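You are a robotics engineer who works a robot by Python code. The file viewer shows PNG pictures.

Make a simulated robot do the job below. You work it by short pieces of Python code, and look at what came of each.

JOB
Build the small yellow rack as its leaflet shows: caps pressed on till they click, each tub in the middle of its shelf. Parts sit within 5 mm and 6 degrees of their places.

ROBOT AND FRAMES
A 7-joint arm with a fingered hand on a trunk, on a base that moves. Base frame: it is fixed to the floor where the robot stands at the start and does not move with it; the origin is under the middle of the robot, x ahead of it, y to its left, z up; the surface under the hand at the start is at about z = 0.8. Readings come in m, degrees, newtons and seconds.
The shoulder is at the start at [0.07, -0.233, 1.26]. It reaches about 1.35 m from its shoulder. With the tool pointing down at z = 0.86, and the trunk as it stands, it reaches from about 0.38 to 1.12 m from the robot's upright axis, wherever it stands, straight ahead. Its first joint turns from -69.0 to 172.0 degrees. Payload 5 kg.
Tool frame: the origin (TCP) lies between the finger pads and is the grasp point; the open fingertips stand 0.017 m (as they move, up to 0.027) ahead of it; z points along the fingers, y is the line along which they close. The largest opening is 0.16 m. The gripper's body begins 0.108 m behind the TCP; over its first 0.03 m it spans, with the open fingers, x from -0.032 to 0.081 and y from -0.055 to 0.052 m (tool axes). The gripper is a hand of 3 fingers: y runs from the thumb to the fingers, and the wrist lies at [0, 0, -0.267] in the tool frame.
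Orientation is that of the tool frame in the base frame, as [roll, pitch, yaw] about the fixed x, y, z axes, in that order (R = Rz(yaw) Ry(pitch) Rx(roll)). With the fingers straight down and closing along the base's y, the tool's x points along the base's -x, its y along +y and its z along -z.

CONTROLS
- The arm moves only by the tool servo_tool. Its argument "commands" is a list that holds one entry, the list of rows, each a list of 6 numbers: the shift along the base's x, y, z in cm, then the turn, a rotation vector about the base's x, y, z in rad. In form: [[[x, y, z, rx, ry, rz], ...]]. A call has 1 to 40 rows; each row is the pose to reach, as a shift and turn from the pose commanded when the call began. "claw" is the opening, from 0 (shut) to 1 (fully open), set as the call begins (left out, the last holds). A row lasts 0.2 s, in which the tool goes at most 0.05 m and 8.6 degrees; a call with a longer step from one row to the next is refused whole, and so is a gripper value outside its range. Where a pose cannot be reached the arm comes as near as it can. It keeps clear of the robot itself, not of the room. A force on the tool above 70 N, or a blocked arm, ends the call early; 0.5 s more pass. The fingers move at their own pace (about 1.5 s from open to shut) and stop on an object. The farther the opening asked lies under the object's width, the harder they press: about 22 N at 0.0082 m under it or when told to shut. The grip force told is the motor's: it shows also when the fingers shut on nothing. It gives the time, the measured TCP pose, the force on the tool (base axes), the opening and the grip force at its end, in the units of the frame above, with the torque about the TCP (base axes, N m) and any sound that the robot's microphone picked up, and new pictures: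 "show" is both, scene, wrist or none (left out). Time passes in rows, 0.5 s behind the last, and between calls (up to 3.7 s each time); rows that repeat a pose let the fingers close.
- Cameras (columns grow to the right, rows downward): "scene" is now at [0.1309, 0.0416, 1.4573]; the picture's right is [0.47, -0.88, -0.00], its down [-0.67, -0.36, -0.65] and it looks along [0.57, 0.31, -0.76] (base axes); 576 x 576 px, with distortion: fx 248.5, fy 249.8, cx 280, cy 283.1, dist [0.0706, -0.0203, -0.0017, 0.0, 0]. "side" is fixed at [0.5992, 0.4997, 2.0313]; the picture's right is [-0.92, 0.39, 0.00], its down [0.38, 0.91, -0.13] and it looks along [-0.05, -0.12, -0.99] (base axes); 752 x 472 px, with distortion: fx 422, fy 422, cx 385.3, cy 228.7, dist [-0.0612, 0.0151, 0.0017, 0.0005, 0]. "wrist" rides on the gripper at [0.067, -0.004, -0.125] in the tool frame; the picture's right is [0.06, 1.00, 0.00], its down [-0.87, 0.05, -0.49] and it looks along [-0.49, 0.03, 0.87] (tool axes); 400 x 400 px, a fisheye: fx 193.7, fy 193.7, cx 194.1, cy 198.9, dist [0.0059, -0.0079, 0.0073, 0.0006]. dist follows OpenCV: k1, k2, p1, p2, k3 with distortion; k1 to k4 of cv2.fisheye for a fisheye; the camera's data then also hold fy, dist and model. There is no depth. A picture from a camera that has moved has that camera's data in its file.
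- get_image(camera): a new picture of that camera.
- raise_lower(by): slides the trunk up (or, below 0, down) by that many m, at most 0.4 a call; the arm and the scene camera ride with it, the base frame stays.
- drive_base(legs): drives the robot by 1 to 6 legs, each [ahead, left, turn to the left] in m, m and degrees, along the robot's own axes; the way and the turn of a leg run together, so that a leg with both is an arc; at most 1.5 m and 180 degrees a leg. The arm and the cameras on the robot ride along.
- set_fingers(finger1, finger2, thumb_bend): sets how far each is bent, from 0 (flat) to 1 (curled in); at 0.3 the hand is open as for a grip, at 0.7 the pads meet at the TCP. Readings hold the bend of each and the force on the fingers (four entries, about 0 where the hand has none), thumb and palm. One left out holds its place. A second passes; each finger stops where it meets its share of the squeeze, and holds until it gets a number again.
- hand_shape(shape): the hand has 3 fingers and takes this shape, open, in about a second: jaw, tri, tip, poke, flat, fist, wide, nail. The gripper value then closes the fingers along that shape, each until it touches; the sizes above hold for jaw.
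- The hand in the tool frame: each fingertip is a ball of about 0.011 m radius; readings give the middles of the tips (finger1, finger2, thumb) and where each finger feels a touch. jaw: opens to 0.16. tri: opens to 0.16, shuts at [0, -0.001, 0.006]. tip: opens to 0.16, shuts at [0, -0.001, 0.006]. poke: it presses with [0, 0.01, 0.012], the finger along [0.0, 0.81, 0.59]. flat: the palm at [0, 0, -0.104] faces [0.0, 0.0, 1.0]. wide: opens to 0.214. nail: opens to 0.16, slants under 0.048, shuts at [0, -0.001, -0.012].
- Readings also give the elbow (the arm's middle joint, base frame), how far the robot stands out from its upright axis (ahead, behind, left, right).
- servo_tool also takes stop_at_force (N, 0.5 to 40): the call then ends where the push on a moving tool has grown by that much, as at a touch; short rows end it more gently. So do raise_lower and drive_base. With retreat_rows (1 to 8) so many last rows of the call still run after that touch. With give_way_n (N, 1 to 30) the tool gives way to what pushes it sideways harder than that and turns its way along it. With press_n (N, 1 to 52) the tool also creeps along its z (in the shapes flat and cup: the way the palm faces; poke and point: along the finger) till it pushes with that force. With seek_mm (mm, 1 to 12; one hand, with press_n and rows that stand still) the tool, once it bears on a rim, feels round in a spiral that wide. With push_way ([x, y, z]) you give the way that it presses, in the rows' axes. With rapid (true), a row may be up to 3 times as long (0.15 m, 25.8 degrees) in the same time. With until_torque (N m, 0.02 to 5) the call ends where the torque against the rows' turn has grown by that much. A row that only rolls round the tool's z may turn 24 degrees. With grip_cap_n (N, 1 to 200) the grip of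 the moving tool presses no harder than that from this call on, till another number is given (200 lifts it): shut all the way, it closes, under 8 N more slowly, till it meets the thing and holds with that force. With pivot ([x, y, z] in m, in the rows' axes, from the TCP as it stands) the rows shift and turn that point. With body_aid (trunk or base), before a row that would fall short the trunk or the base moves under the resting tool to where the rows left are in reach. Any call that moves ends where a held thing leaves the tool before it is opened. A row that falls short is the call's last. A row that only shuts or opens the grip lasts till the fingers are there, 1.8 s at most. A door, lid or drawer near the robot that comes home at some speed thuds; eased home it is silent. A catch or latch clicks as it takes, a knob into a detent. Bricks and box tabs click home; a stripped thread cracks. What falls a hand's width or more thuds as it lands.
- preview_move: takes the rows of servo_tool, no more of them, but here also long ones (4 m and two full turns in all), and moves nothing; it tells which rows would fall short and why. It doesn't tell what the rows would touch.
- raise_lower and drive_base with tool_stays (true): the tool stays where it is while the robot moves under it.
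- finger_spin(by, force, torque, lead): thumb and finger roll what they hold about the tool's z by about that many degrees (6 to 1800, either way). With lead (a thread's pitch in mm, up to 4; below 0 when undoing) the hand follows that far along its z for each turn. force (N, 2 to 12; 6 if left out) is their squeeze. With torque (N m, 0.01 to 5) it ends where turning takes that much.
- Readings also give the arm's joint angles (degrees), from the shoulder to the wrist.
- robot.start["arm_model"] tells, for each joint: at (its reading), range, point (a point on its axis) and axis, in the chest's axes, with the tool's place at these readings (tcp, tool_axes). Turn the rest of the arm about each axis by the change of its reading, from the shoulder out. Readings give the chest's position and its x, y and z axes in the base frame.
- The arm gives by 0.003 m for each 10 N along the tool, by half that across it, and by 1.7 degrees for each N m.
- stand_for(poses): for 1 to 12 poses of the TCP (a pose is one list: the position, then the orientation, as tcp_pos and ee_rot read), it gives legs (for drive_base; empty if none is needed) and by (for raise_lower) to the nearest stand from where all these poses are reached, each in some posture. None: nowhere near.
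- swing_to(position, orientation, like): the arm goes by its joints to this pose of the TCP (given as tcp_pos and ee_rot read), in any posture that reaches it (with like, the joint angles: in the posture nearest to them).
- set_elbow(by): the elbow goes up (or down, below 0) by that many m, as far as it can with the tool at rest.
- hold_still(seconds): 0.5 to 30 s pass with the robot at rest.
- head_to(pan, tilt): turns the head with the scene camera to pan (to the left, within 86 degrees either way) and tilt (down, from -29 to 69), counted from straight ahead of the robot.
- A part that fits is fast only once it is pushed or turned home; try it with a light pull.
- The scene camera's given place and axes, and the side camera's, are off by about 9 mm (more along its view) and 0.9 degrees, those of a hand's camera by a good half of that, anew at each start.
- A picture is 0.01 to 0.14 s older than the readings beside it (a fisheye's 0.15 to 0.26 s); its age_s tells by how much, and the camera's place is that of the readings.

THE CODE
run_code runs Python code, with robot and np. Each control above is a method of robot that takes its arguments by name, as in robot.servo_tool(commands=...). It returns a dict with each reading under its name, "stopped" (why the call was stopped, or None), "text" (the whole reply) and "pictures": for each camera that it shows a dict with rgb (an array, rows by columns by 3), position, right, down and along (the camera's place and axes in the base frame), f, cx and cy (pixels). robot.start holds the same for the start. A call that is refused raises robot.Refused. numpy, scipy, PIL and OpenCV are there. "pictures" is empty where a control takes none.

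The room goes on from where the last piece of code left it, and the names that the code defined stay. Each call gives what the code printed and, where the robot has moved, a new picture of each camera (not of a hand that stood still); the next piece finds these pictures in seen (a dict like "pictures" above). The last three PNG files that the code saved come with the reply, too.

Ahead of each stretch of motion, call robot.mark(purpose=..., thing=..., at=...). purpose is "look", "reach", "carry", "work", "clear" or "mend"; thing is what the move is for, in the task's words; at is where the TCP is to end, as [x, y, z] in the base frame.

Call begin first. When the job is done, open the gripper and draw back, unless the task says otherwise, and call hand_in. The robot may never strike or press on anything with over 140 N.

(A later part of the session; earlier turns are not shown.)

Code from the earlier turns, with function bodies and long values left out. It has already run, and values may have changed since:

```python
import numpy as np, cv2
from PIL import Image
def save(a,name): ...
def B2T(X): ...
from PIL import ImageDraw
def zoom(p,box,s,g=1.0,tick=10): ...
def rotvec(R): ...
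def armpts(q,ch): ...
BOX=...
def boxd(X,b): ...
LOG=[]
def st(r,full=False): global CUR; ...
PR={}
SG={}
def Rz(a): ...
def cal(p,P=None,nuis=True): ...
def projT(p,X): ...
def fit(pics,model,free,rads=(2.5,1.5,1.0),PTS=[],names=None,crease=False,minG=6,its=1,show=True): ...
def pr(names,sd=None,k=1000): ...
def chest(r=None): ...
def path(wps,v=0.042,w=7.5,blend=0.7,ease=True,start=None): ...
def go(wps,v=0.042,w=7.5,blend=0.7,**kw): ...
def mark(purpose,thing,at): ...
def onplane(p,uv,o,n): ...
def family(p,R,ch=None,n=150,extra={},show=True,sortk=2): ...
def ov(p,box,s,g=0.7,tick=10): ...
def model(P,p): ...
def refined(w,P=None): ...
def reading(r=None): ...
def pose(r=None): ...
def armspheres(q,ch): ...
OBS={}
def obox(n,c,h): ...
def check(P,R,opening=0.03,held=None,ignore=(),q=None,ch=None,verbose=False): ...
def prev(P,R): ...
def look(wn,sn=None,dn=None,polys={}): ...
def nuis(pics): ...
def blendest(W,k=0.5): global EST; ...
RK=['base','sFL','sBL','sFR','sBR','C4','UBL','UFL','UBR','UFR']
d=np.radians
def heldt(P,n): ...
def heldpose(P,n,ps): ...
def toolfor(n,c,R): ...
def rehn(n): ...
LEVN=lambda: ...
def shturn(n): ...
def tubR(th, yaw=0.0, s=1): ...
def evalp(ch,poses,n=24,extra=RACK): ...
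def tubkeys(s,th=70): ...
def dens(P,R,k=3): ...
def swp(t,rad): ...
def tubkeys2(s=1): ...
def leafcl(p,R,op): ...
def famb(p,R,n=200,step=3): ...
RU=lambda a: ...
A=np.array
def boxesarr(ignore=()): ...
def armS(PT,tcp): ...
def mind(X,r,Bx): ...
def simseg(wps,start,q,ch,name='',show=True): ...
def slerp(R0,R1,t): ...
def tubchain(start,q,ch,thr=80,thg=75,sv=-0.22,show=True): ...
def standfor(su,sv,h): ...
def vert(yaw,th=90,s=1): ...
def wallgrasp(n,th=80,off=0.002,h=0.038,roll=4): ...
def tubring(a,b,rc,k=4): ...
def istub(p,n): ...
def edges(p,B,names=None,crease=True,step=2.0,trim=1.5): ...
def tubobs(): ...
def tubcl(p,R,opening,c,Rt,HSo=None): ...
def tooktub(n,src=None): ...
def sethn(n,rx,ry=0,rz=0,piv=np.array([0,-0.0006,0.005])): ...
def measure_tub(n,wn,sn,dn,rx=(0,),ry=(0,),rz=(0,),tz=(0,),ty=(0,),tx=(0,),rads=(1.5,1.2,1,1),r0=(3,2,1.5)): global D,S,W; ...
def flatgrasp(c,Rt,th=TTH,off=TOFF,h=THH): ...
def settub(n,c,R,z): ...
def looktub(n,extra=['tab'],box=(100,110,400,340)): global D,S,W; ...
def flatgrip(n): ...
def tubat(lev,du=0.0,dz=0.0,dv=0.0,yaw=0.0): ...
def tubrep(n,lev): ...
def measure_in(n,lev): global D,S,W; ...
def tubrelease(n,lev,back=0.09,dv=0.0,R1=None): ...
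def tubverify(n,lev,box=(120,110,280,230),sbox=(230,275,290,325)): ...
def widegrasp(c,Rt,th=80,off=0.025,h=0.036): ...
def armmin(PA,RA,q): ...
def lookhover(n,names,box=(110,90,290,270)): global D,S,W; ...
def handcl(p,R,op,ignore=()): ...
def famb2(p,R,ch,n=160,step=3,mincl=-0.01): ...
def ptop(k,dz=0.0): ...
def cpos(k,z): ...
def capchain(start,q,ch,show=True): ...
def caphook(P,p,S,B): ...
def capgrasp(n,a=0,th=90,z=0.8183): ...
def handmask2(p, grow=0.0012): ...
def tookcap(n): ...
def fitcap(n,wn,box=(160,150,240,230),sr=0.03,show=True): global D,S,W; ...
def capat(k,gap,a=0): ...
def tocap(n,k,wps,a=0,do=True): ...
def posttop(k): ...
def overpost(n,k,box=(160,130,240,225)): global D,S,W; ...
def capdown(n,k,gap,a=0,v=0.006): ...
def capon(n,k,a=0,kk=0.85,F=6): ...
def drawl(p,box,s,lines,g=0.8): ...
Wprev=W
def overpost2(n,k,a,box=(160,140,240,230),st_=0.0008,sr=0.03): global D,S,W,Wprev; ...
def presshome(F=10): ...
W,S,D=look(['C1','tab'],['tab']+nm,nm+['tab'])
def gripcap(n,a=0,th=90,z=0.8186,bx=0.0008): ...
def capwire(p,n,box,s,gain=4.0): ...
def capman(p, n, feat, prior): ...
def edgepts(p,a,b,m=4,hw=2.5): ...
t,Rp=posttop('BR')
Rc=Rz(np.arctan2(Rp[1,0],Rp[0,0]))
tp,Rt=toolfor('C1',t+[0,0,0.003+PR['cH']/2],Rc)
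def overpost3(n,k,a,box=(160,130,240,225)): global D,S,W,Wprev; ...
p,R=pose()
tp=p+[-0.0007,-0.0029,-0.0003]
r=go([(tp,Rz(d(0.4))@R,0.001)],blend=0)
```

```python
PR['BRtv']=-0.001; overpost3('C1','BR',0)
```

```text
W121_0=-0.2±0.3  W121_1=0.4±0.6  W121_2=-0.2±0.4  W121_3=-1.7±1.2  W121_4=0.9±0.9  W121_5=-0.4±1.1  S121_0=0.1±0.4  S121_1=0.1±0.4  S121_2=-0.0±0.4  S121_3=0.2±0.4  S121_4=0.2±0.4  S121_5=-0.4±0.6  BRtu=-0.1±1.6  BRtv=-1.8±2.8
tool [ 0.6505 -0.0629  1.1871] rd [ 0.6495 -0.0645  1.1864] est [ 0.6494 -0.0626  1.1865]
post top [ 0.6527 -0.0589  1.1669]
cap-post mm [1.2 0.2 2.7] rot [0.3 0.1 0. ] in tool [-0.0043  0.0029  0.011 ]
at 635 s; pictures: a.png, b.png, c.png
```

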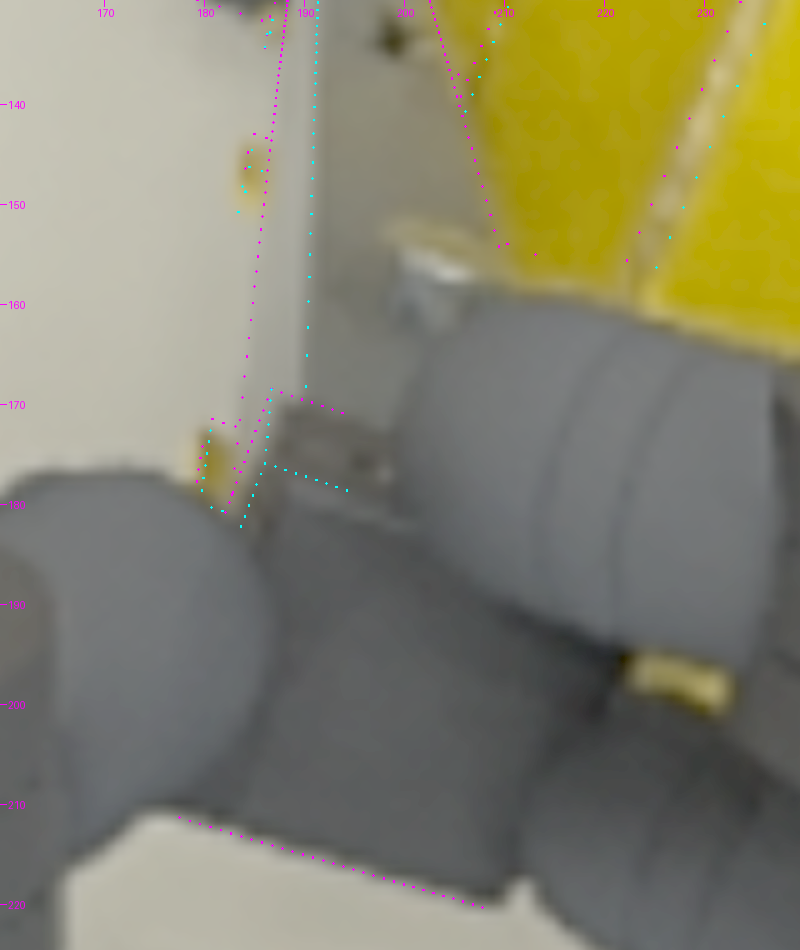

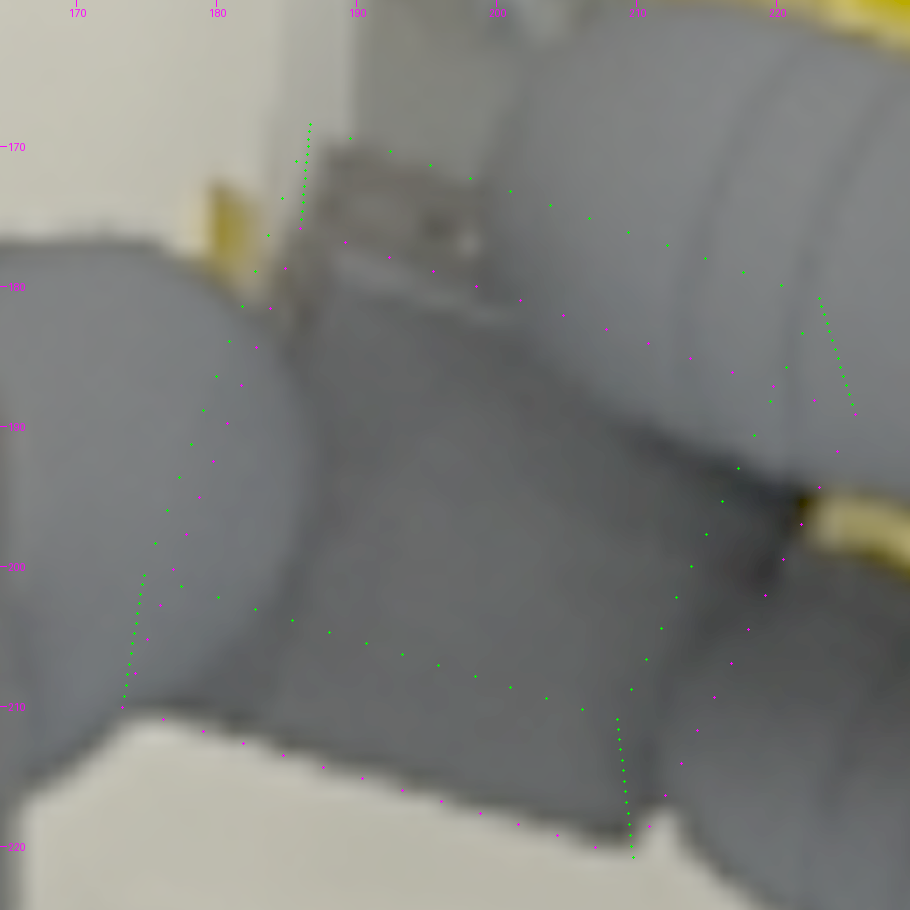

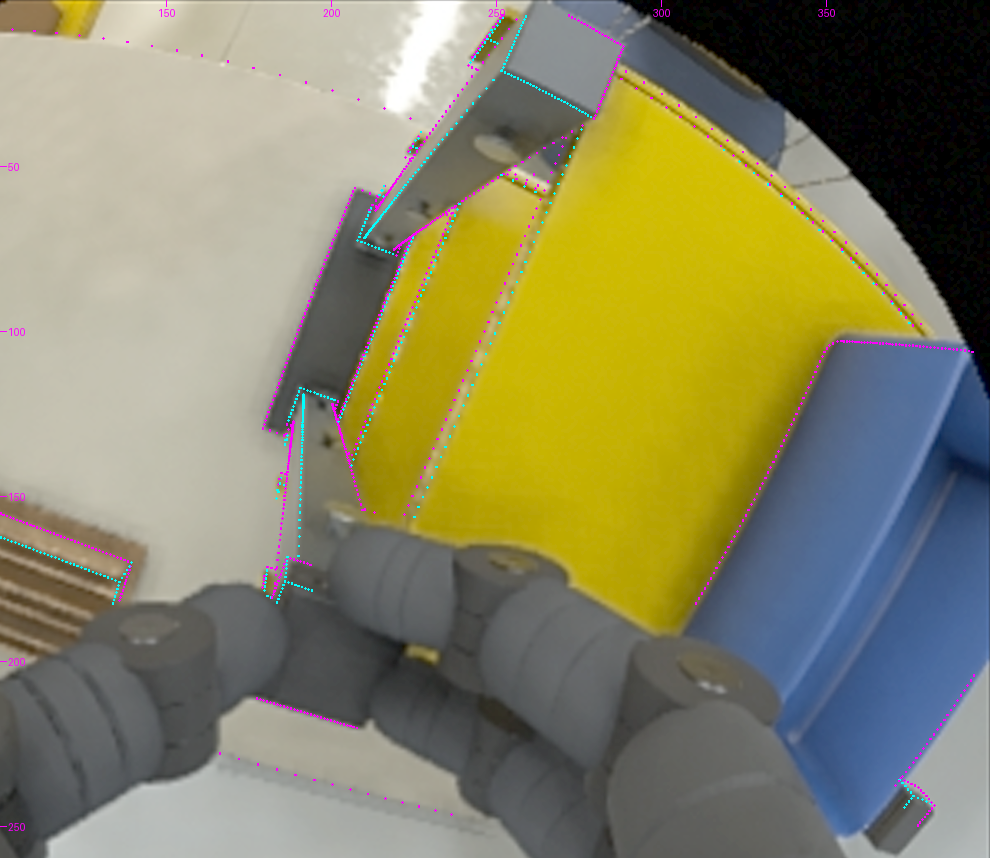

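```python
blendest(W,1.0); p,R=pose(); z1=reading()[0][2]
a1=p+[-0.0008,0.0,-0.0012]; mark('work','cap',a1-[0,0,0.010])
r=go([(a1,R,0.002),(a1-[0,0,0.014],R,0.003)],blend=0,stop_at_force=4); print('down mm',round((z1-reading()[0][2])*1000,1),r['touch'],r['finger forces'])
```

```text
t 636.5 tcpT [ 0.6496 -0.0638  1.1789] rot [179.6, 0.9, -142.2] F [0.2 0.7 1.6] M [0.1  0.01 0.04] w 0.0171 g 21.8 q [114.2, 44.6, -127.8, 95.2, -67.4, 14.6, 28.5] chz 1.5336 stopped stopped in row 6: the force on the tool changed by as much as was asked; the commanded pose now lies on the row's line, as far along as the tool got
   heard snap
   >> heard: snap
down mm 7.5 [[0.0074, 0.008, 0.0041], [-0.0137, 0.0153, 0.0062], [-0.0022, -0.0116, 0.0046]] [1.8, 18.6, 0.1, 0.0, 17.9, 0.1]
at 637 s; pictures: scene, wrist, side
```

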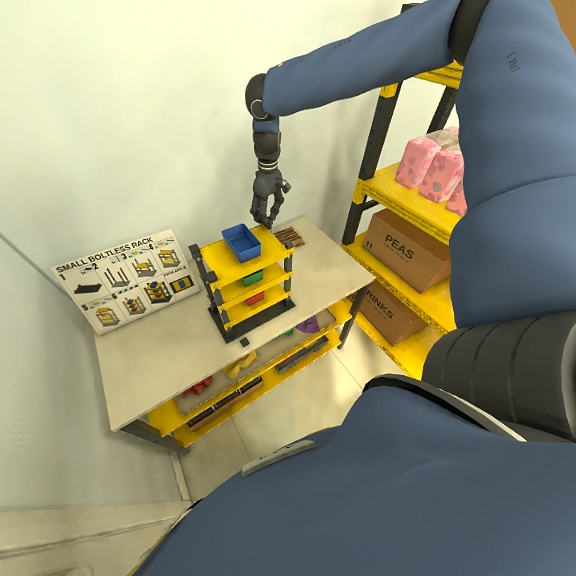

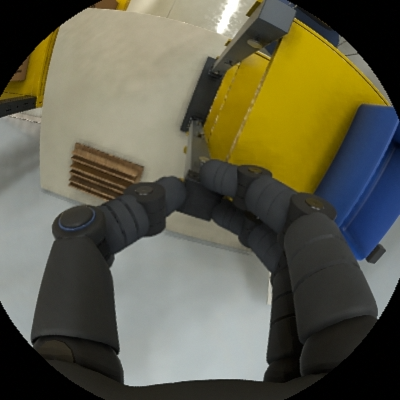

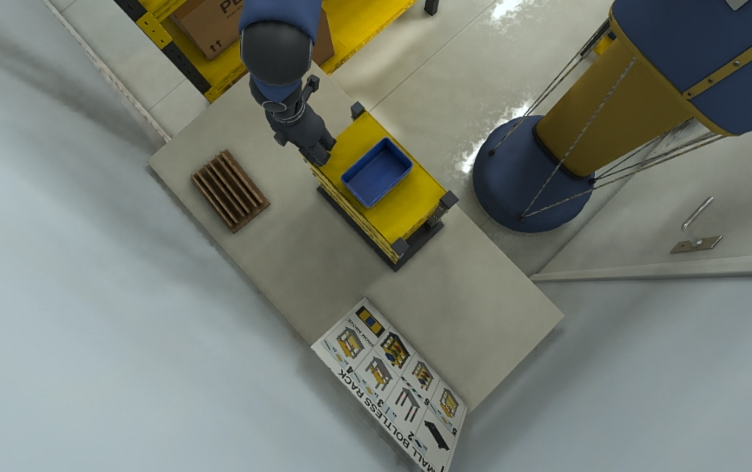

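```python
r=presshome(); print(r['fingertips'])
```

```text
t 637.4 tcpT [ 0.6474 -0.0641  1.1797] rot [179.7, 0.9, -142.1] F [-0.7  0.2  8.3] M [ 0.12 -0.07  0.  ] w 0.0172 g 21.6 q [114.0, 44.6, -127.7, 95.1, -67.3, 14.5, 28.4] chz 1.5335 stopped None
   reading-est [-0.0021 -0.0003  0.0058] 0.19
sank mm -0.8 [[0.0073, 0.008, 0.004], [-0.013, 0.0145, 0.006], [-0.002, -0.0121, 0.0037]] [1.8, 20.0, 0.0, 0.0, 19.4, 0.0]
[[0.0157, 0.0109, 0.0042], [-0.0145, 0.0216, 0.0067], [0.0, -0.0192, 0.0045]]
at 637 s; pictures: scene, wrist, side
```

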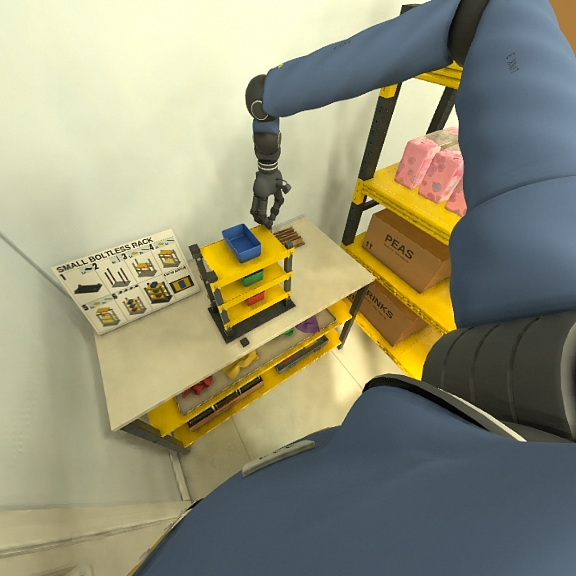

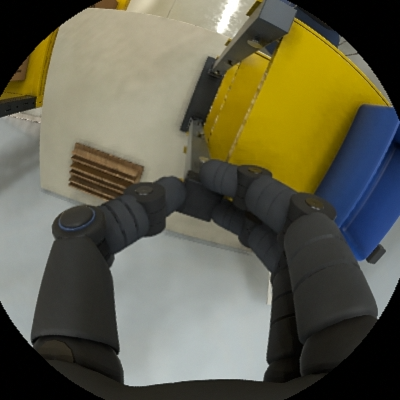

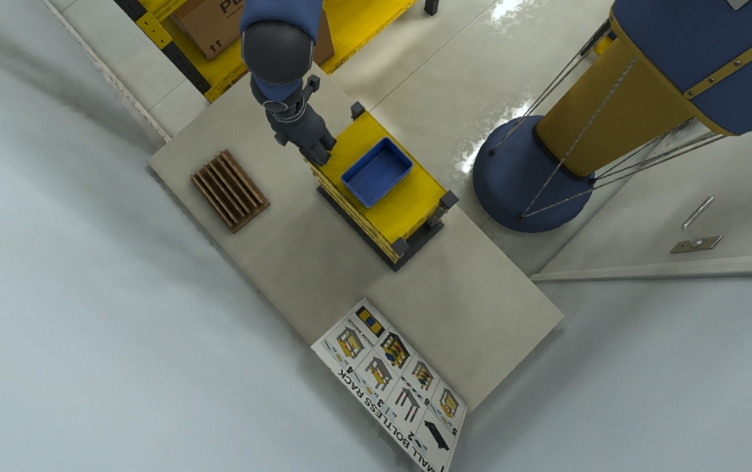

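```python
overpost3('C1','BR',0)
```

```text
W122_0=-1.6±0.4  W122_1=-0.7±0.6  W122_2=2.5±0.3  W122_3=-1.9±1.1  W122_4=2.0±0.8  W122_5=1.0±1.1  S122_0=0.1±0.4  S122_1=0.1±0.4  S122_2=-0.1±0.4  S122_3=0.2±0.4  S122_4=0.1±0.4  S122_5=-0.6±0.6  BRtu=0.8±1.6  BRtv=-1.8±2.9
tool [ 0.65   -0.0635  1.176 ] rd [ 0.6474 -0.0641  1.1797] est [ 0.6496 -0.0638  1.1739]
post top [ 0.6527 -0.0592  1.1669]
cap-post mm [ 0.8 -0.  -8.4] rot [ 0.3 -0.   0.1] in tool [-0.0043  0.0029  0.011 ]
at 637 s; pictures: a.png, b.png, c.png
```

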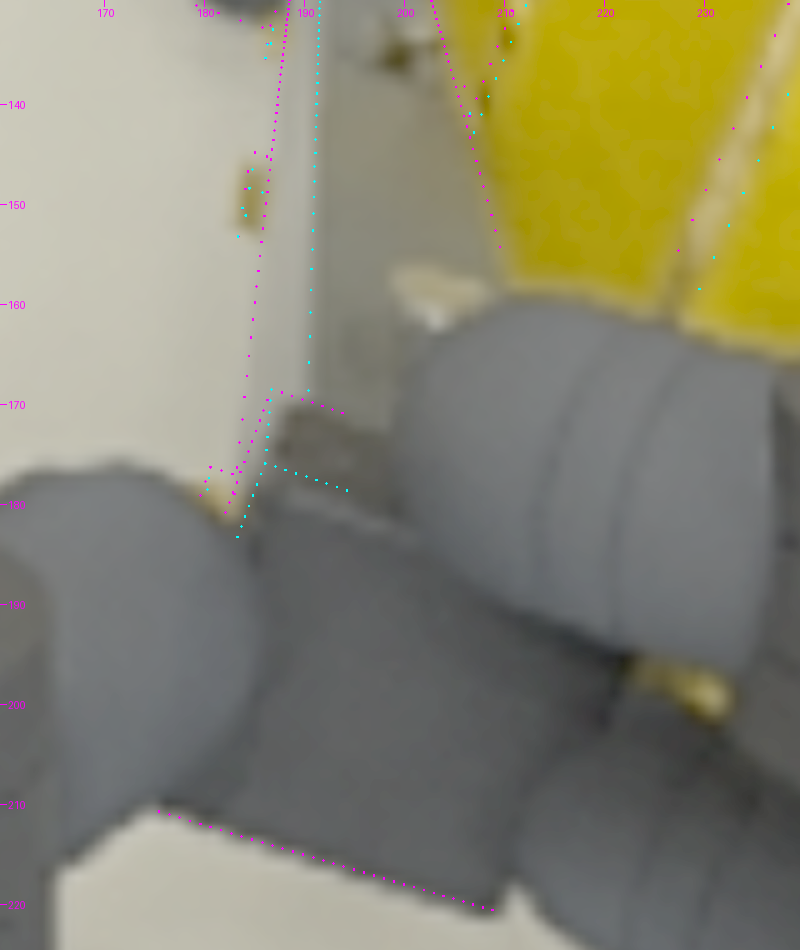

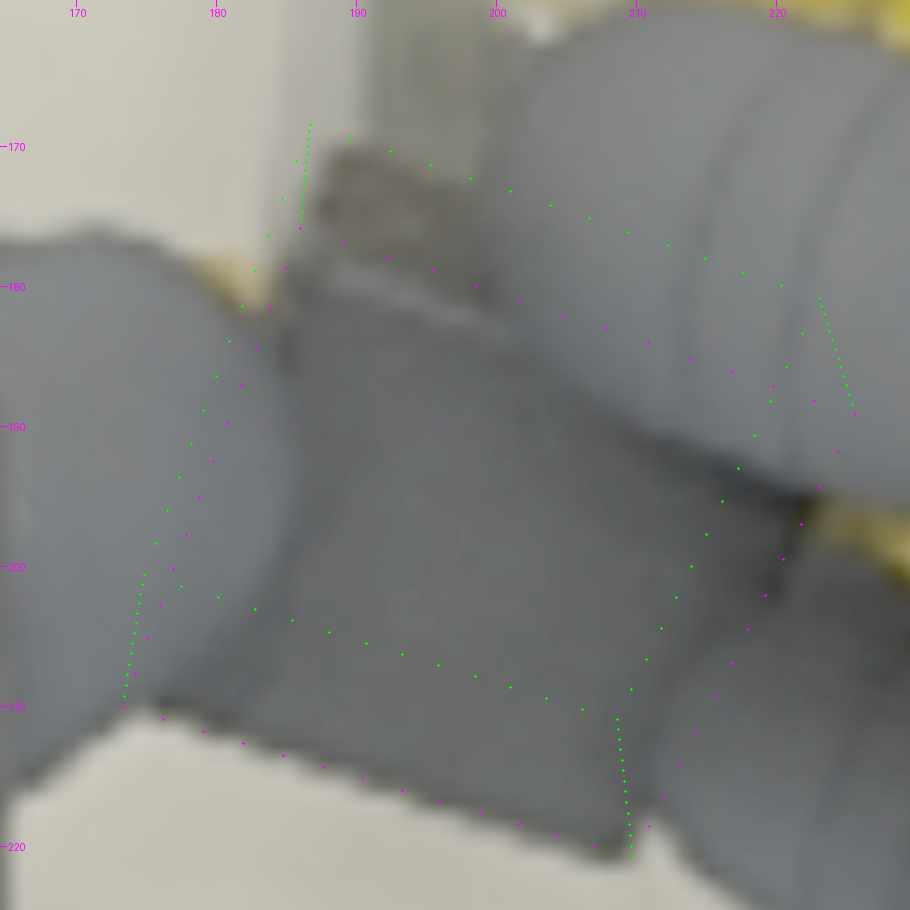

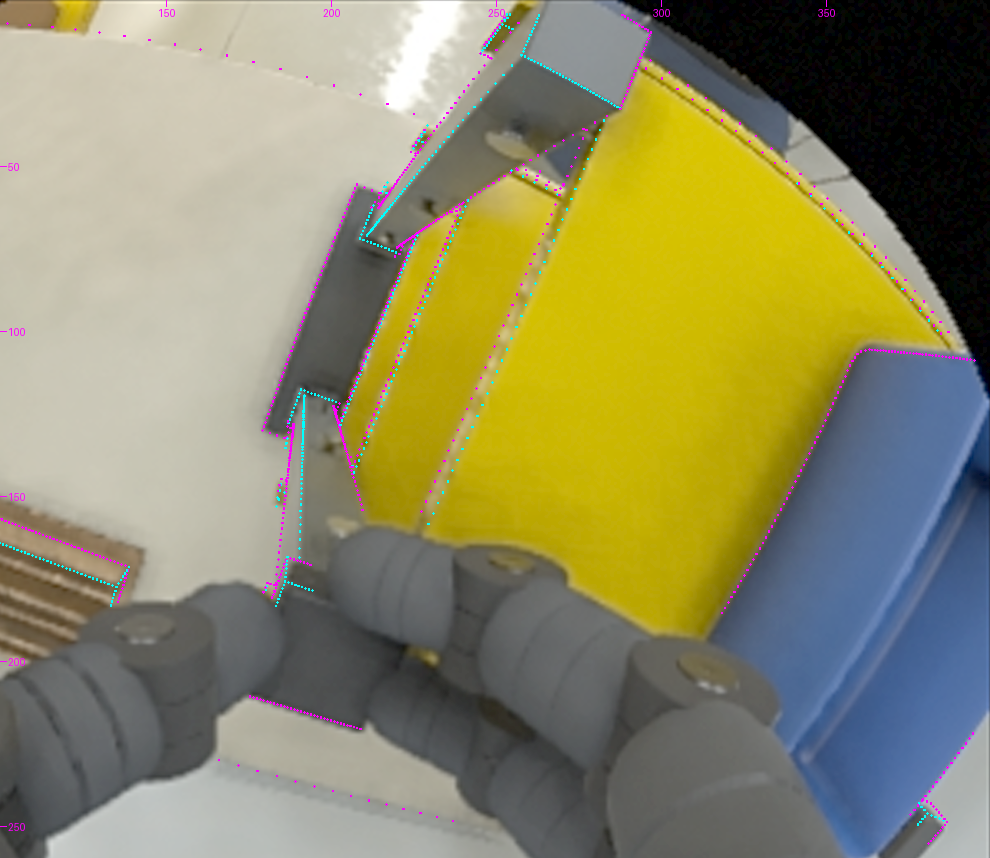

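```python
from collections import Counter
print(Counter(l.get('shape') for l in LOG))
for l in LOG:
    if l.get('shape') not in ('jaw','wide',None): print(l['shape'],l['width'],l['fingertips'])
print(sorted({(round(l['width'],3),round(np.mean([l['fingertips'][0][2],l['fingertips'][1][2]]),4),round(l['fingertips'][2][2],4)) for l in LOG if l.get('shape')=='jaw' and l['grip_force']<1 and l['width']<0.06}))
print({k:OBS[k] for k in ['hB4','hB3','hB1','sSh3','UFL','sFL','C4']}); B=model(PR,W); print({k:(B[k][0].round(4),B[k][2].round(4)) for k in B if k in RK})
```

```text
Counter({'jaw': 237})
[(0.016, np.float64(0.0064), 0.0043), (0.017, np.float64(0.006), 0.0051), (0.019, np.float64(0.0062), 0.0049), (0.019, np.float64(0.0064), 0.0049), (0.02, np.float64(0.006), 0.0049), (0.021, np.float64(0.006), 0.004), (0.028, np.float64(0.0062), 0.0053), (0.029, np.float64(0.0062), 0.0047), (0.029, np.float64(0.0063), 0.0055), (0.029, np.float64(0.0071), 0.0046), (0.03, np.float64(0.0061), 0.0048), (0.03, np.float64(0.0061), 0.0055), (0.03, np.float64(0.0062), 0.0052), (0.03, np.float64(0.0063), 0.0045), (0.03, np.float64(0.0063), 0.0046), (0.03, np.float64(0.0063), 0.0055), (0.03, np.float64(0.0064), 0.0055), (0.032, np.float64(0.006), 0.0043), (0.032, np.float64(0.006), 0.0049), (0.032, np.float64(0.0062), 0.0043), (0.032, np.float64(0.0062), 0.0055), (0.032, np.float64(0.0063), 0.0049), (0.032, np.float64(0.0063), 0.0051), (0.032, np.float64(0.0064), 0.0048), (0.033, np.float64(0.0058), 0.0056), (0.033, np.float64(0.0062), 0.0047), (0.033, np.float64(0.0062), 0.0051), (0.033, np.float64(0.0066), 0.0041), (0.034, np.float64(0.0058), 0.005), (0.034, np.float64(0.0058), 0.0051), (0.034, np.float64(0.006), 0.0052), (0.034, np.float64(0.0062), 0.0036), (0.034, np.float64(0.0062), 0.0047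), (0.034, np.float64(0.0064), 0.0054), (0.035, np.float64(0.006), 0.0048), (0.038, np.float64(0.006), 0.004), (0.038, np.float64(0.0063), 0.0051), (0.038, np.float64(0.0068), 0.0051), (0.039, np.float64(0.006), 0.0045), (0.039, np.float64(0.0062), 0.0051), (0.039, np.float64(0.0062), 0.0058), (0.039, np.float64(0.0072), 0.0048), (0.04, np.float64(0.006), 0.0051), (0.04, np.float64(0.006), 0.0055), (0.04, np.float64(0.0062), 0.0053), (0.04, np.float64(0.0064), 0.0054), (0.04, np.float64(0.0065), 0.005), (0.04, np.float64(0.0068), 0.0049), (0.04, np.float64(0.0069), 0.0046), (0.04, np.float64(0.007), 0.0046), (0.041, np.float64(0.0054), 0.0033), (0.041, np.float64(0.0057), 0.0053), (0.041, np.float64(0.006), 0.0059), (0.041, np.float64(0.0062), 0.0049), (0.042, np.float64(0.0058), 0.0045), (0.042, np.float64(0.0058), 0.0051), (0.042, np.float64(0.0062), 0.0049), (0.044, np.float64(0.0058), 0.0036), (0.044, np.float64(0.0058), 0.0045), (0.044, np.float64(0.0066), 0.004), (0.045, np.float64(0.0062), 0.0048), (0.046, np.float64(0.006), 0.0045), (0.046, np.float64(0.0069), 0.0043), (0.046, np.float64(0.0074), 0.0043), (0.047, np.float64(0.0072), 0.0038), (0.058, np.float64(0.0065), 0.0054)]
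{'hB4': ((np.float64(0.49539399166107334), np.float64(0.5133939916610734)), (np.float64(-0.07505447717211111), np.float64(0.2349455228278889)), (1.121, 1.1515)), 'hB3': ((np.float64(0.65038680503473), np.float64(0.66838680503473)), (np.float64(-0.07349133888355791), np.float64(0.2365086611164421)), (1.001, 1.0314999999999999)), 'hB1': ((np.float64(0.4958580159290704), np.float64(0.5138580159290704)), (np.float64(-0.07598248363323916), np.float64(0.23401751636676082)), (0.881, 0.9115)), 'sSh3': ((np.float64(0.5008903983479017), np.float64(0.6628903983479016)), (np.float64(-0.047272908027834515), np.float64(0.2087270919721655)), (np.float64(1.1415), np.float64(1.1514999999999997))), 'UFL': ((np.float64(0.49180488827639346), np.float64(0.5298048882763935)), (np.float64(0.20844316083412584), np.float64(0.23044316083412586)), (0.808, 1.168)), 'sFL': ((np.float64(0.4944131473041685), np.float64(0.5244131473041685)), (np.float64(0.2035369728622417), np.float64(0.23353697286224173)), (0.8019999999999999, 0.848)), 'C4': ((np.float64(0.4298236457100475), np.float64(0.4638236457100475)), (np.float64(0.16780905019582293), np.float64(0.20180905019582296)), (np.float64(0.8), np.float64(0.8140000000000001)))}
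{'base': (array([0.5819, 0.0807, 0.8031]), array([0.0997, 0.1698, 0.003 ])), 'sFL': (array([0.5106, 0.2207, 0.8227]), array([0.0139, 0.0139, 0.0226])), 'sBL': (array([0.6506, 0.222 , 0.8227]), array([0.0139, 0.0139, 0.0226])), 'sFR': (array([ 0.5132, -0.0605,  0.8227]), array([0.0139, 0.0139, 0.0226])), 'sBR': (array([ 0.6532, -0.0592,  0.8227]), array([0.0139, 0.0139, 0.0226])), 'C4': (array([0.4468, 0.1848, 0.8067]), array([0.0143, 0.0143, 0.0067])), 'UBL': (array([0.6499, 0.221 , 0.9874]), array([0.0106, 0.0106, 0.1794])), 'UFL': (array([0.5101, 0.22  , 0.9877]), array([0.0106, 0.0106, 0.1794])), 'UBR': (array([ 0.653 , -0.0591,  0.9874]), array([0.0106, 0.0106, 0.1794])), 'UFR': (array([ 0.513 , -0.0602,  0.9876]), array([0.0106, 0.0106, 0.1794]))}
at 637 s; pictures: none, as the robot has not moved
```

```python
q=A(CUR['joint angles']); ch=chest(); SP=armspheres(q,ch); pts,tcp=armpts(q,ch); print(A(pts).round(3),tcp.round(3))
```

```text
[[-0.084  0.2    1.533]
 [-0.088  0.112  1.533]
 [ 0.016 -0.011  1.581]
 [ 0.29  -0.278  1.681]
 [ 0.622 -0.051  1.541]
 [ 0.64  -0.067  1.449]
 [ 0.641 -0.066  1.394]] [ 0.645 -0.064  1.183]
at 637 s; pictures: none, as the robot has not moved
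```

```python
def drawsph(p,box,s,SP,g=0.7):
    q=cal(p); im=Image.fromarray(zoom(p,box,s,g)); dr=ImageDraw.Draw(im); o=B2T(q['position'])
    for c in SP:
        w=c[:3]-o;L=np.linalg.norm(w);w/=L;a=np.cross(w,[0.3,0.5,0.8]);a/=np.linalg.norm(a);b=np.cross(w,a);t=np.linspace(0,6.28,50)[:,None]
        uv=(projT(q,c[:3]+c[3]*(a*np.cos(t)+b*np.sin(t)))-np.array(box[:2])+0.5)*s-0.5
        for x,y in uv: dr.ellipse((x-1,y-1,x+1,y+1),fill=(255,0,255))
    return np.array(im)
sel=SP[[18,21,24,28,31,34]]; sel[:,:3]+=pose()[0]-tcp
save(drawsph(S,(225,40,345,200),6,sel),'a.png'); save(drawsph(D,(215,0,345,170),5.5,sel),'b.png')
obox('cBR',ptop('BR',-0.002),(0.016,0.016,0.007))
AB={k:v for k,v in {**BOX,**OBS}.items() if k not in('C4','table')}
def armcl2(q):
    S_=armspheres(q,ch); return min((round(float((boxd(S_[:,:3],b)-S_[:,3]).min()),3),n) for n,b in AB.items())
for th in (90,86,82):
    g,Rg=capgrasp('C4',0,th); print('th',th)
    for q_,c_,n_,m_,el in family(g,Rg,show=False,n=250):
        if m_>1 and q_[2]<0 or m_>1: print('  ',q_.round(0),armcl2(q_),round(m_),el.round(2),armpts(q_,ch)[0][4].round(3))
```

```text
th 90
   [  -0.    1.  -11.  107.    1. -107.  -87.] (0.006, 'UFL') 8 [-0.06  0.11  0.97] [0.357 0.174 1.058]
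   [  -1.   -3.   -6.  107.  -10. -107.  -81.] (0.007, 'UFL') 8 [-0.06  0.14  0.97] [0.359 0.165 1.057]
   [   0.    3.  -15.  107.   10. -107.  -92.] (0.006, 'UFL') 8 [-0.05  0.09  0.97] [0.357 0.182 1.057]
   [   1.    6.  -18.  107.   19. -107.  -97.] (0.006, 'UFL') 8 [-0.04  0.07  0.97] [0.357 0.19  1.057]
   [  -1.   -5.   -2.  107.  -20. -107.  -76.] (0.007, 'UFL') 8 [-0.06  0.17  0.97] [0.361 0.157 1.057]
   [  -1.   -8.    2.  107.  -29. -108.  -71.] (0.007, 'UFL') 7 [-0.05  0.19  0.98] [0.364 0.15  1.056]
   [   4.   11.  -26.  106.   37. -109. -106.] (0.006, 'UFL') 6 [-0.02  0.02  0.98] [0.359 0.204 1.055]
   [   1.  -13.    8.  106.  -44. -110.  -63.] (0.007, 'UFL') 5 [-0.04  0.24  0.99] [0.371 0.14  1.053]
   [   6.   14.  -31.  105.   47. -110. -112.] (0.006, 'UFL') 5 [ 0.   -0.    0.99] [0.362 0.212 1.052]
   [   9.   16.  -37.  105.   57. -112. -116.] (0.006, 'UFL') 3 [ 0.02 -0.03  1.  ] [0.366 0.218 1.05 ]
   [   3.  -18.   16.  105.  -58. -112.  -56.] (0.007, 'UFL') 3 [-0.02  0.28  1.  ] [0.378 0.132 1.049]
   [ 50.  36. -78. 102. -83. -34.  54.] (-0.035, 'hB4') 1 [ 0.27 -0.2   1.23] [0.492 0.158 1.163]
   [ 56.  36. -88. 102. -77. -31.  55.] (-0.031, 'hB4') 7 [ 0.29 -0.2   1.26] [0.488 0.161 1.166]
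   [ 62.  36. -97. 103. -72. -27.  57.] (-0.027, 'hB4') 12 [ 0.32 -0.2   1.3 ] [0.485 0.165 1.169]
   [  68.   35. -106.  104.  -66.  -24.   60.] (-0.023, 'hB4') 18 [ 0.34 -0.2   1.34] [0.481 0.169 1.171]
   [  75.   32. -116.  104.  -60.  -21.   63.] (-0.019, 'hB4') 24 [ 0.37 -0.18  1.39] [0.477 0.173 1.173]
   [  81.   29. -125.  105.  -53.  -18.   66.] (-0.015, 'hB4') 22 [ 0.4  -0.16  1.43] [0.474 0.176 1.175]
   [  86.   25. -135.  106.  -46.  -15.   69.] (-0.013, 'hB4') 12 [ 0.42 -0.12  1.47] [0.47  0.179 1.176]
   [  91.   20. -144.  106.  -38.  -12.   73.] (-0.01, 'cFL') 3 [ 0.44 -0.08  1.51] [0.466 0.181 1.177]
th 86
   [  -2.    1.  -10.  109.   -1. -103.  -86.] (0.024, 'UFL') 12 [-0.07  0.11  0.97] [0.339 0.17  1.057]
   [  -2.    3.  -14.  109.    8. -103.  -91.] (0.024, 'UFL') 12 [-0.07  0.09  0.97] [0.338 0.178 1.057]
   [  -3.   -2.   -6.  109.  -12. -103.  -79.] (0.024, 'UFL') 12 [-0.08  0.14  0.97] [0.341 0.16  1.057]
   [  -1.    6.  -18.  109.   19. -103.  -97.] (0.024, 'UFL') 12 [-0.06  0.07  0.97] [0.338 0.188 1.056]
   [  -3.   -5.   -2.  109.  -23. -103.  -73.] (0.024, 'UFL') 12 [-0.07  0.17  0.97] [0.344 0.151 1.056]
   [   1.    9.  -23.  109.   31. -104. -103.] (0.024, 'UFL') 11 [-0.05  0.04  0.98] [0.339 0.198 1.055]
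   [  -2.  -10.    5.  108.  -39. -105.  -65.] (0.024, 'UFL') 10 [-0.06  0.21  0.98] [0.351 0.139 1.055]
   [   2.   11.  -27.  108.   40. -105. -108.] (0.024, 'UFL') 10 [-0.03  0.02  0.98] [0.341 0.206 1.054]
   [  -1.  -13.    9.  107.  -48. -106.  -60.] (0.024, 'UFL') 9 [-0.05  0.23  0.98] [0.355 0.132 1.053]
   [   5.   14.  -31.  107.   50. -106. -113.] (0.024, 'UFL') 9 [-0.02 -0.    0.99] [0.344 0.214 1.053]
   [   1.  -16.   14.  107.  -59. -108.  -54.] (0.024, 'UFL') 7 [-0.04  0.26  0.99] [0.361 0.127 1.051]
   [   8.   17.  -38.  106.   63. -108. -120.] (0.024, 'UFL') 7 [ 0.01 -0.03  1.  ] [0.349 0.223 1.049]
   [   3.  -21.   21.  105.  -72. -111.  -49.] (0.024, 'UFL') 2 [-0.01  0.3   1.01] [0.369 0.121 1.047]
   [  12.   20.  -45.  105.   73. -111. -124.] (0.024, 'UFL') 4 [ 0.04 -0.06  1.01] [0.354 0.228 1.045]
   [ 45.  36. -74. 104. -83. -40.  52.] (-0.024, 'hB4') 1 [ 0.24 -0.2   1.21] [0.474 0.15  1.16 ]
   [ 53.  37. -85. 105. -76. -36.  55.] (-0.019, 'hB4') 8 [ 0.27 -0.21  1.25] [0.47  0.155 1.164]
   [ 60.  37. -95. 105. -71. -33.  57.] (-0.015, 'hB4') 13 [ 0.3  -0.21  1.29] [0.467 0.159 1.166]
   [  66.   36. -104.  106.  -65.  -30.   59.] (-0.011, 'hB4') 19 [ 0.33 -0.21  1.33] [0.464 0.163 1.169]
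   [  74.   34. -116.  107.  -58.  -26.   62.] (-0.006, 'hB4') 26 [ 0.36 -0.19  1.38] [0.46  0.167 1.172]
   [  80.   30. -125.  107.  -52.  -23.   66.] (-0.002, 'hB4') 22 [ 0.39 -0.17  1.42] [0.456 0.171 1.173]
   [  87.   25. -136.  108.  -44.  -20.   70.] (0.002, 'hB4') 11 [ 0.42 -0.13  1.47] [0.452 0.175 1.175]
   [  92.   19. -145.  108.  -35.  -17.   74.] (0.006, 'UFL') 2 [ 0.44 -0.08  1.52] [0.449 0.178 1.176]
th 82
   [ -4.   2. -12. 111.   2. -99. -87.] (0.039, 'hB6') 16 [-0.09  0.1   0.97] [0.319 0.171 1.055]
   [ -4.  -0.  -8. 111.  -9. -99. -80.] (0.039, 'hB6') 16 [-0.09  0.12  0.97] [0.321 0.16  1.055]
   [ -3.   4. -15. 111.  12. -99. -93.] (0.039, 'hB6') 16 [-0.09  0.08  0.97] [0.319 0.18  1.055]
   [ -4.  -3.  -3. 111. -22. -99. -73.] (0.039, 'hB6') 16 [-0.09  0.15  0.97] [0.325 0.148 1.055]
   [ -2.   7. -19. 111.  23. -99. -99.] (0.039, 'hB6') 16 [-0.08  0.06  0.97] [0.319 0.191 1.055]
   [  -4.   -6.    0.  110.  -32. -100.  -67.] (0.039, 'hB6') 15 [-0.09  0.17  0.97] [0.329 0.14  1.055]
   [  -0.   10.  -25.  110.   38. -100. -108.] (0.039, 'hB6') 15 [-0.06  0.03  0.98] [0.322 0.205 1.054]
   [  -3.   -9.    5.  110.  -45. -101.  -60.] (0.039, 'hB6') 14 [-0.08  0.2   0.98] [0.336 0.13  1.054]
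   [  -2.  -12.    9.  109.  -54. -102.  -54.] (0.039, 'hB6') 11 [-0.07  0.23  0.98] [0.342 0.124 1.053]
   [   4.   14.  -33.  109.   57. -102. -118.] (0.039, 'hB6') 13 [-0.02 -0.01  0.99] [0.328 0.221 1.051]
   [   0.  -17.   16.  108.  -69. -105.  -47.] (0.039, 'hB6') 6 [-0.04  0.27  0.99] [0.351 0.116 1.05 ]
   [  10.   20.  -44.  107.   76. -106. -128.] (0.039, 'hB6') 8 [ 0.03 -0.05  1.01] [0.338 0.232 1.046]
   [   3.  -22.   22.  106.  -80. -107.  -43.] (0.039, 'hB6') 1 [-0.02  0.31  1.01] [0.358 0.112 1.046]
   [ 40.  37. -68. 106. -83. -46.  50.] (-0.006, 'hB4') 1 [ 0.21 -0.21  1.18] [0.455 0.142 1.154]
   [ 46.  38. -77. 107. -78. -43.  52.] (-0.004, 'hB4') 6 [ 0.24 -0.22  1.22] [0.453 0.146 1.158]
   [ 53.  39. -87. 107. -72. -40.  54.] (-0.001, 'hB4') 12 [ 0.27 -0.22  1.26] [0.45  0.15  1.161]
   [  62.   38. -100.  108.  -65.  -36.   57.] (0.004, 'hB4') 19 [ 0.31 -0.22  1.31] [0.447 0.156 1.165]
   [  69.   36. -110.  108.  -60.  -33.   60.] (0.007, 'hB4') 24 [ 0.34 -0.21  1.35] [0.444 0.16  1.167]
   [  76.   34. -119.  109.  -54.  -30.   63.] (0.01, 'hB4') 28 [ 0.37 -0.19  1.39] [0.441 0.164 1.169]
   [  81.   30. -129.  109.  -48.  -28.   67.] (0.013, 'hB4') 18 [ 0.39 -0.16  1.43] [0.438 0.167 1.171]
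   [  87.   25. -138.  110.  -41.  -25.   71.] (0.016, 'hB4') 9 [ 0.42 -0.13  1.48] [0.435 0.171 1.172]
at 637 s; pictures: a.png, b.png
```

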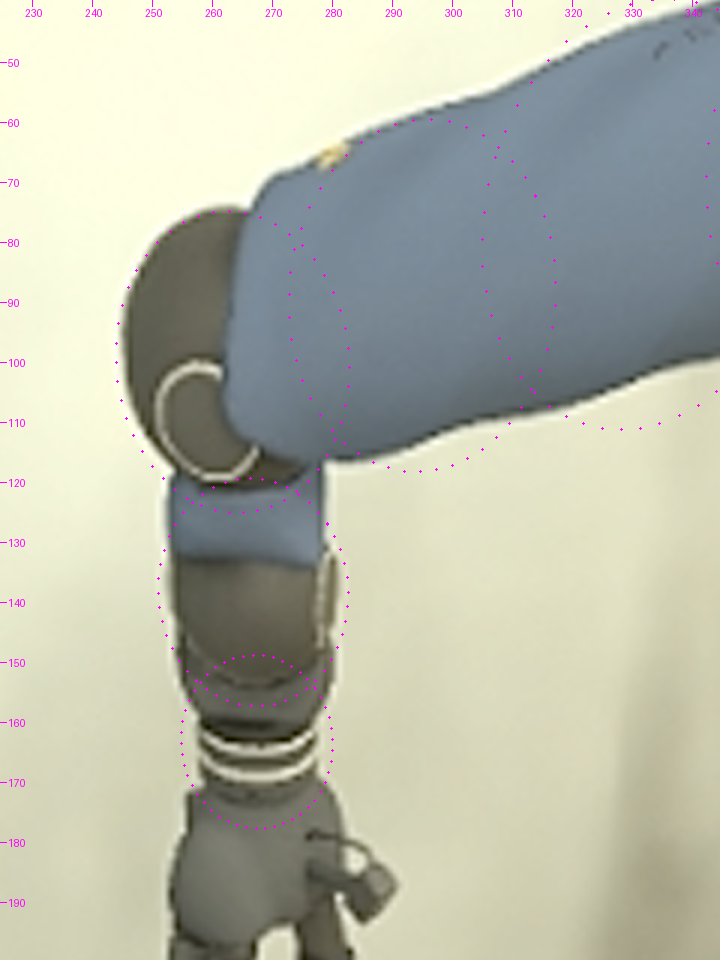

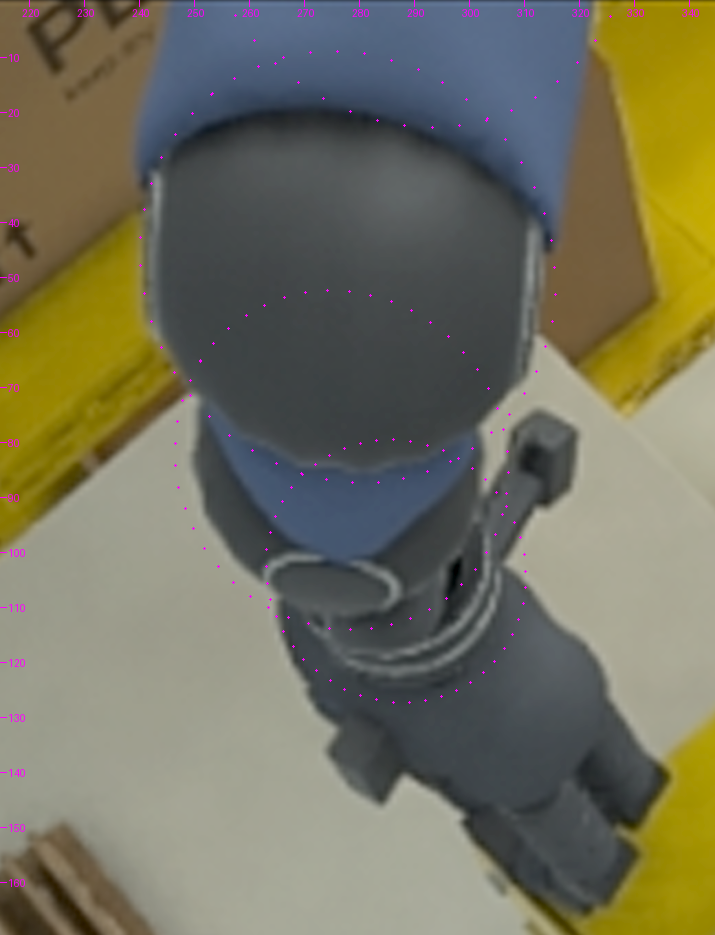

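```python
ch0=chest()
def armcl3(q,ch):
    S_=armspheres(q,ch); S_[29:,3]-=0.003; return min((round(float((boxd(S_[:,:3],b)-S_[:,3]).min()),3),n) for n,b in AB.items())
for dz in (-0.15,-0.25,-0.35,-0.42):
  chx=(ch0[0]+[0,0,dz],ch0[1])
  for th in (88,):
    g,Rg=capgrasp('C4',0,th); print('dz',dz,'th',th)
    for q_,c_,n_,m_,el in family(g,Rg,ch=chx,show=False,n=300):
        if m_>1 and el[2]>1.2: print('  ',q_.round(0),armcl3(q_,chx),round(m_),el.round(2),armpts(q_,chx)[0][4].round(3))
```

```text
dz -0.15 th 88
   [ 71.  39. -93. 116. -83. -22.  70.] (-0.011, 'hB4') 1 [ 0.34 -0.23  1.23] [0.468 0.175 1.174]
   [  79.   38. -103.  117.  -76.  -19.   71.] (-0.007, 'hB4') 8 [ 0.35 -0.22  1.28] [0.464 0.177 1.175]
   [  85.   36. -112.  117.  -69.  -16.   72.] (-0.004, 'cFL') 15 [ 0.37 -0.21  1.33] [0.46  0.178 1.176]
   [  92.   33. -121.  118.  -62.  -14.   74.] (-0.002, 'cFL') 22 [ 0.39 -0.19  1.38] [0.457 0.18  1.177]
   [  98.   29. -130.  118.  -54.  -12.   76.] (0.0, 'cFL') 17 [ 0.4  -0.16  1.43] [0.453 0.181 1.178]
   [ 104.   24. -141.  119.  -44.  -10.   79.] (0.003, 'UFL') 6 [ 0.42 -0.11  1.48] [0.45  0.183 1.178]
dz -0.25 th 88
   [ 84.  39. -97. 122. -83. -11.  76.] (0.001, 'cFL') 1 [ 0.36 -0.23  1.23] [0.453 0.182 1.178]
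   [  91.   38. -106.  123.  -76.   -9.   77.] (0.003, 'cFL') 8 [ 0.36 -0.22  1.28] [0.449 0.182 1.178]
   [  98.   35. -116.  123.  -68.   -7.   78.] (0.006, 'UFL') 16 [ 0.37 -0.21  1.33] [0.446 0.183 1.179]
   [ 105.   32. -125.  124.  -60.   -6.   80.] (0.009, 'UFL') 20 [ 0.38 -0.18  1.39] [0.443 0.184 1.179]
   [ 112.   27. -135.  124.  -51.   -4.   81.] (0.011, 'UFL') 12 [ 0.39 -0.14  1.45] [0.44  0.184 1.179]
   [ 117.   21. -144.  124.  -41.   -2.   84.] (0.014, 'UFL') 3 [ 0.39 -0.09  1.5 ] [0.437 0.184 1.179]
dz -0.35 th 88
   [ 96.  39. -99. 126. -83.  -1.  80.] (0.015, 'UFL') 1 [ 0.36 -0.23  1.23] [0.435 0.184 1.179]
   [ 103.   38. -108.  126.  -76.    1.   81.] (0.018, 'UFL') 8 [ 0.35 -0.22  1.28] [0.433 0.185 1.179]
   [ 110.   35. -117.  127.  -68.    2.   82.] (0.018, 'UFL') 16 [ 0.35 -0.21  1.33] [0.43  0.185 1.179]
   [ 117.   32. -126.  127.  -60.    4.   83.] (0.018, 'UFL') 17 [ 0.35 -0.18  1.39] [0.428 0.185 1.179]
   [ 124.   27. -136.  128.  -50.    6.   84.] (0.018, 'UFL') 11 [ 0.34 -0.14  1.44] [0.425 0.185 1.178]
   [ 129.   21. -145.  128.  -40.    7.   86.] (0.018, 'UFL') 2 [ 0.34 -0.09  1.49] [0.423 0.185 1.178]
dz -0.42 th 88
   [105.  39. -99. 127. -83.   7.  81.] (0.018, 'UFL') 1 [ 0.34 -0.23  1.22] [0.423 0.185 1.178]
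   [ 112.   38. -109.  128.  -76.    8.   82.] (0.018, 'UFL') 8 [ 0.34 -0.22  1.27] [0.42  0.186 1.178]
   [-65. 143.  67. 128. -72.   9.  82.] (0.018, 'UFL') 1 [ 0.33 -0.21  1.3 ] [0.419 0.185 1.177]
   [ 119.   35. -118.  128.  -67.   10.   83.] (0.018, 'UFL') 16 [ 0.33 -0.2   1.33] [0.418 0.185 1.177]
   [ 126.   31. -128.  128.  -58.   12.   84.] (0.018, 'UFL') 16 [ 0.31 -0.17  1.38] [0.415 0.185 1.177]
   [ 132.   26. -137.  129.  -48.   13.   85.] (0.018, 'UFL') 10 [ 0.3  -0.13  1.44] [0.413 0.185 1.176]
   [ 137.   21. -145.  129.  -39.   14.   87.] (0.018, 'UFL') 2 [ 0.29 -0.09  1.48] [0.411 0.184 1.175]
at 637 s; pictures: none, as the robot has not moved
```

```python
last=None
for l in LOG:
    k=(tuple(np.round(B2T(A([*l['robot x, y, heading'][:2],0]))[:2],2)),round(l['chest position'][2],1))
    if k!=last: print(l['time_s'],k,l['robot x, y, heading'][2],l['stands out']); last=k
for z in (1.0,1.05,1.1): print(z,onplane(D,A([[711,197],[684,227],[698,242]]),[0,0,z],[0,0,1]).round(3).tolist())
```

```text
8.2 ((np.float64(-0.07), np.float64(0.12)), 1.3) 55.6 [0.667, 0.28, 0.28, 0.723]
24.7 ((np.float64(-0.15), np.float64(0.29)), 1.3) 45.7 [0.799, 0.28, 0.28, 0.619]
136.0 ((np.float64(-0.15), np.float64(0.29)), 1.4) 45.7 [0.581, 0.28, 0.28, 0.849]
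457.8 ((np.float64(-0.15), np.float64(0.29)), 1.5) 45.7 [0.477, 0.28, 0.28, 0.949]
489.2 ((np.float64(-0.15), np.float64(0.35)), 1.5) 18.1 [0.804, 0.28, 0.28, 0.806]
1.0 [[-0.037, 0.669, 1.0], [0.076, 0.671, 1.0], [0.077, 0.721, 1.0]]
1.05 [[0.0, 0.649, 1.05], [0.108, 0.651, 1.05], [0.109, 0.699, 1.05]]
1.1 [[0.038, 0.629, 1.1], [0.14, 0.631, 1.1], [0.141, 0.676, 1.1]]
at 637 s; pictures: none, as the robot has not moved
```

```python
blendest(W,1.0); p,R=pose(); p_cmd=p-[0,0,0.0030]
g,Rg=capgrasp('C4',0,88); hv4=A([g[0]-0.005,g[1],1.206])
p1=p+[0,0,0.001]
P,R_=path([(p1+[0,0,0.02],R,0.014),(p1+[-0.004,0,0.06],R,0.025),((0.61,-0.01,1.262),slerp(R,Rg,0.2)),((0.475,0.15,1.258),slerp(R,Rg,0.9)),(hv4+[0,0,0.02],Rg,0.03),(hv4,Rg,0.02)],v=0.042,blend=0.9,start=(p1,R))
check(P[2:],R_[2:],0.046); check(p1[None],R[None],0.046,ignore=('UBR','cBR')); prev(P,R_)
```

```text
rows 14 ik True margin (12, 5) qend [ 114.   36. -117.  128.  -69.    6.   83.] elbow [ 0.34 -0.21  1.71]
   [(('hand', 'cBR'), (0.017, 0)), (('hand', 'UBR'), (0.022, 0)), (('hand', 'sSh3'), (0.033, 0)), (('hand', 'hB5'), (0.034, 0)), (('hand', 'cFL'), (0.038, 13)), (('hand', 'Tb'), (0.039, 0)), (('hand', 'UFL'), (0.039, 13))]
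rows 1 ik True margin (17, 5) qend [ 113.   44. -128.   94.  -67.   15.   28.] elbow [ 0.29 -0.27  1.68]
   [(('hand', 'sSh3'), (0.008, 0)), (('hand', 'hB5'), (0.009, 0)), (('hand', 'Tb'), (0.032, 0))]
every row is in reach
at 637 s; pictures: scene, wrist, side
```

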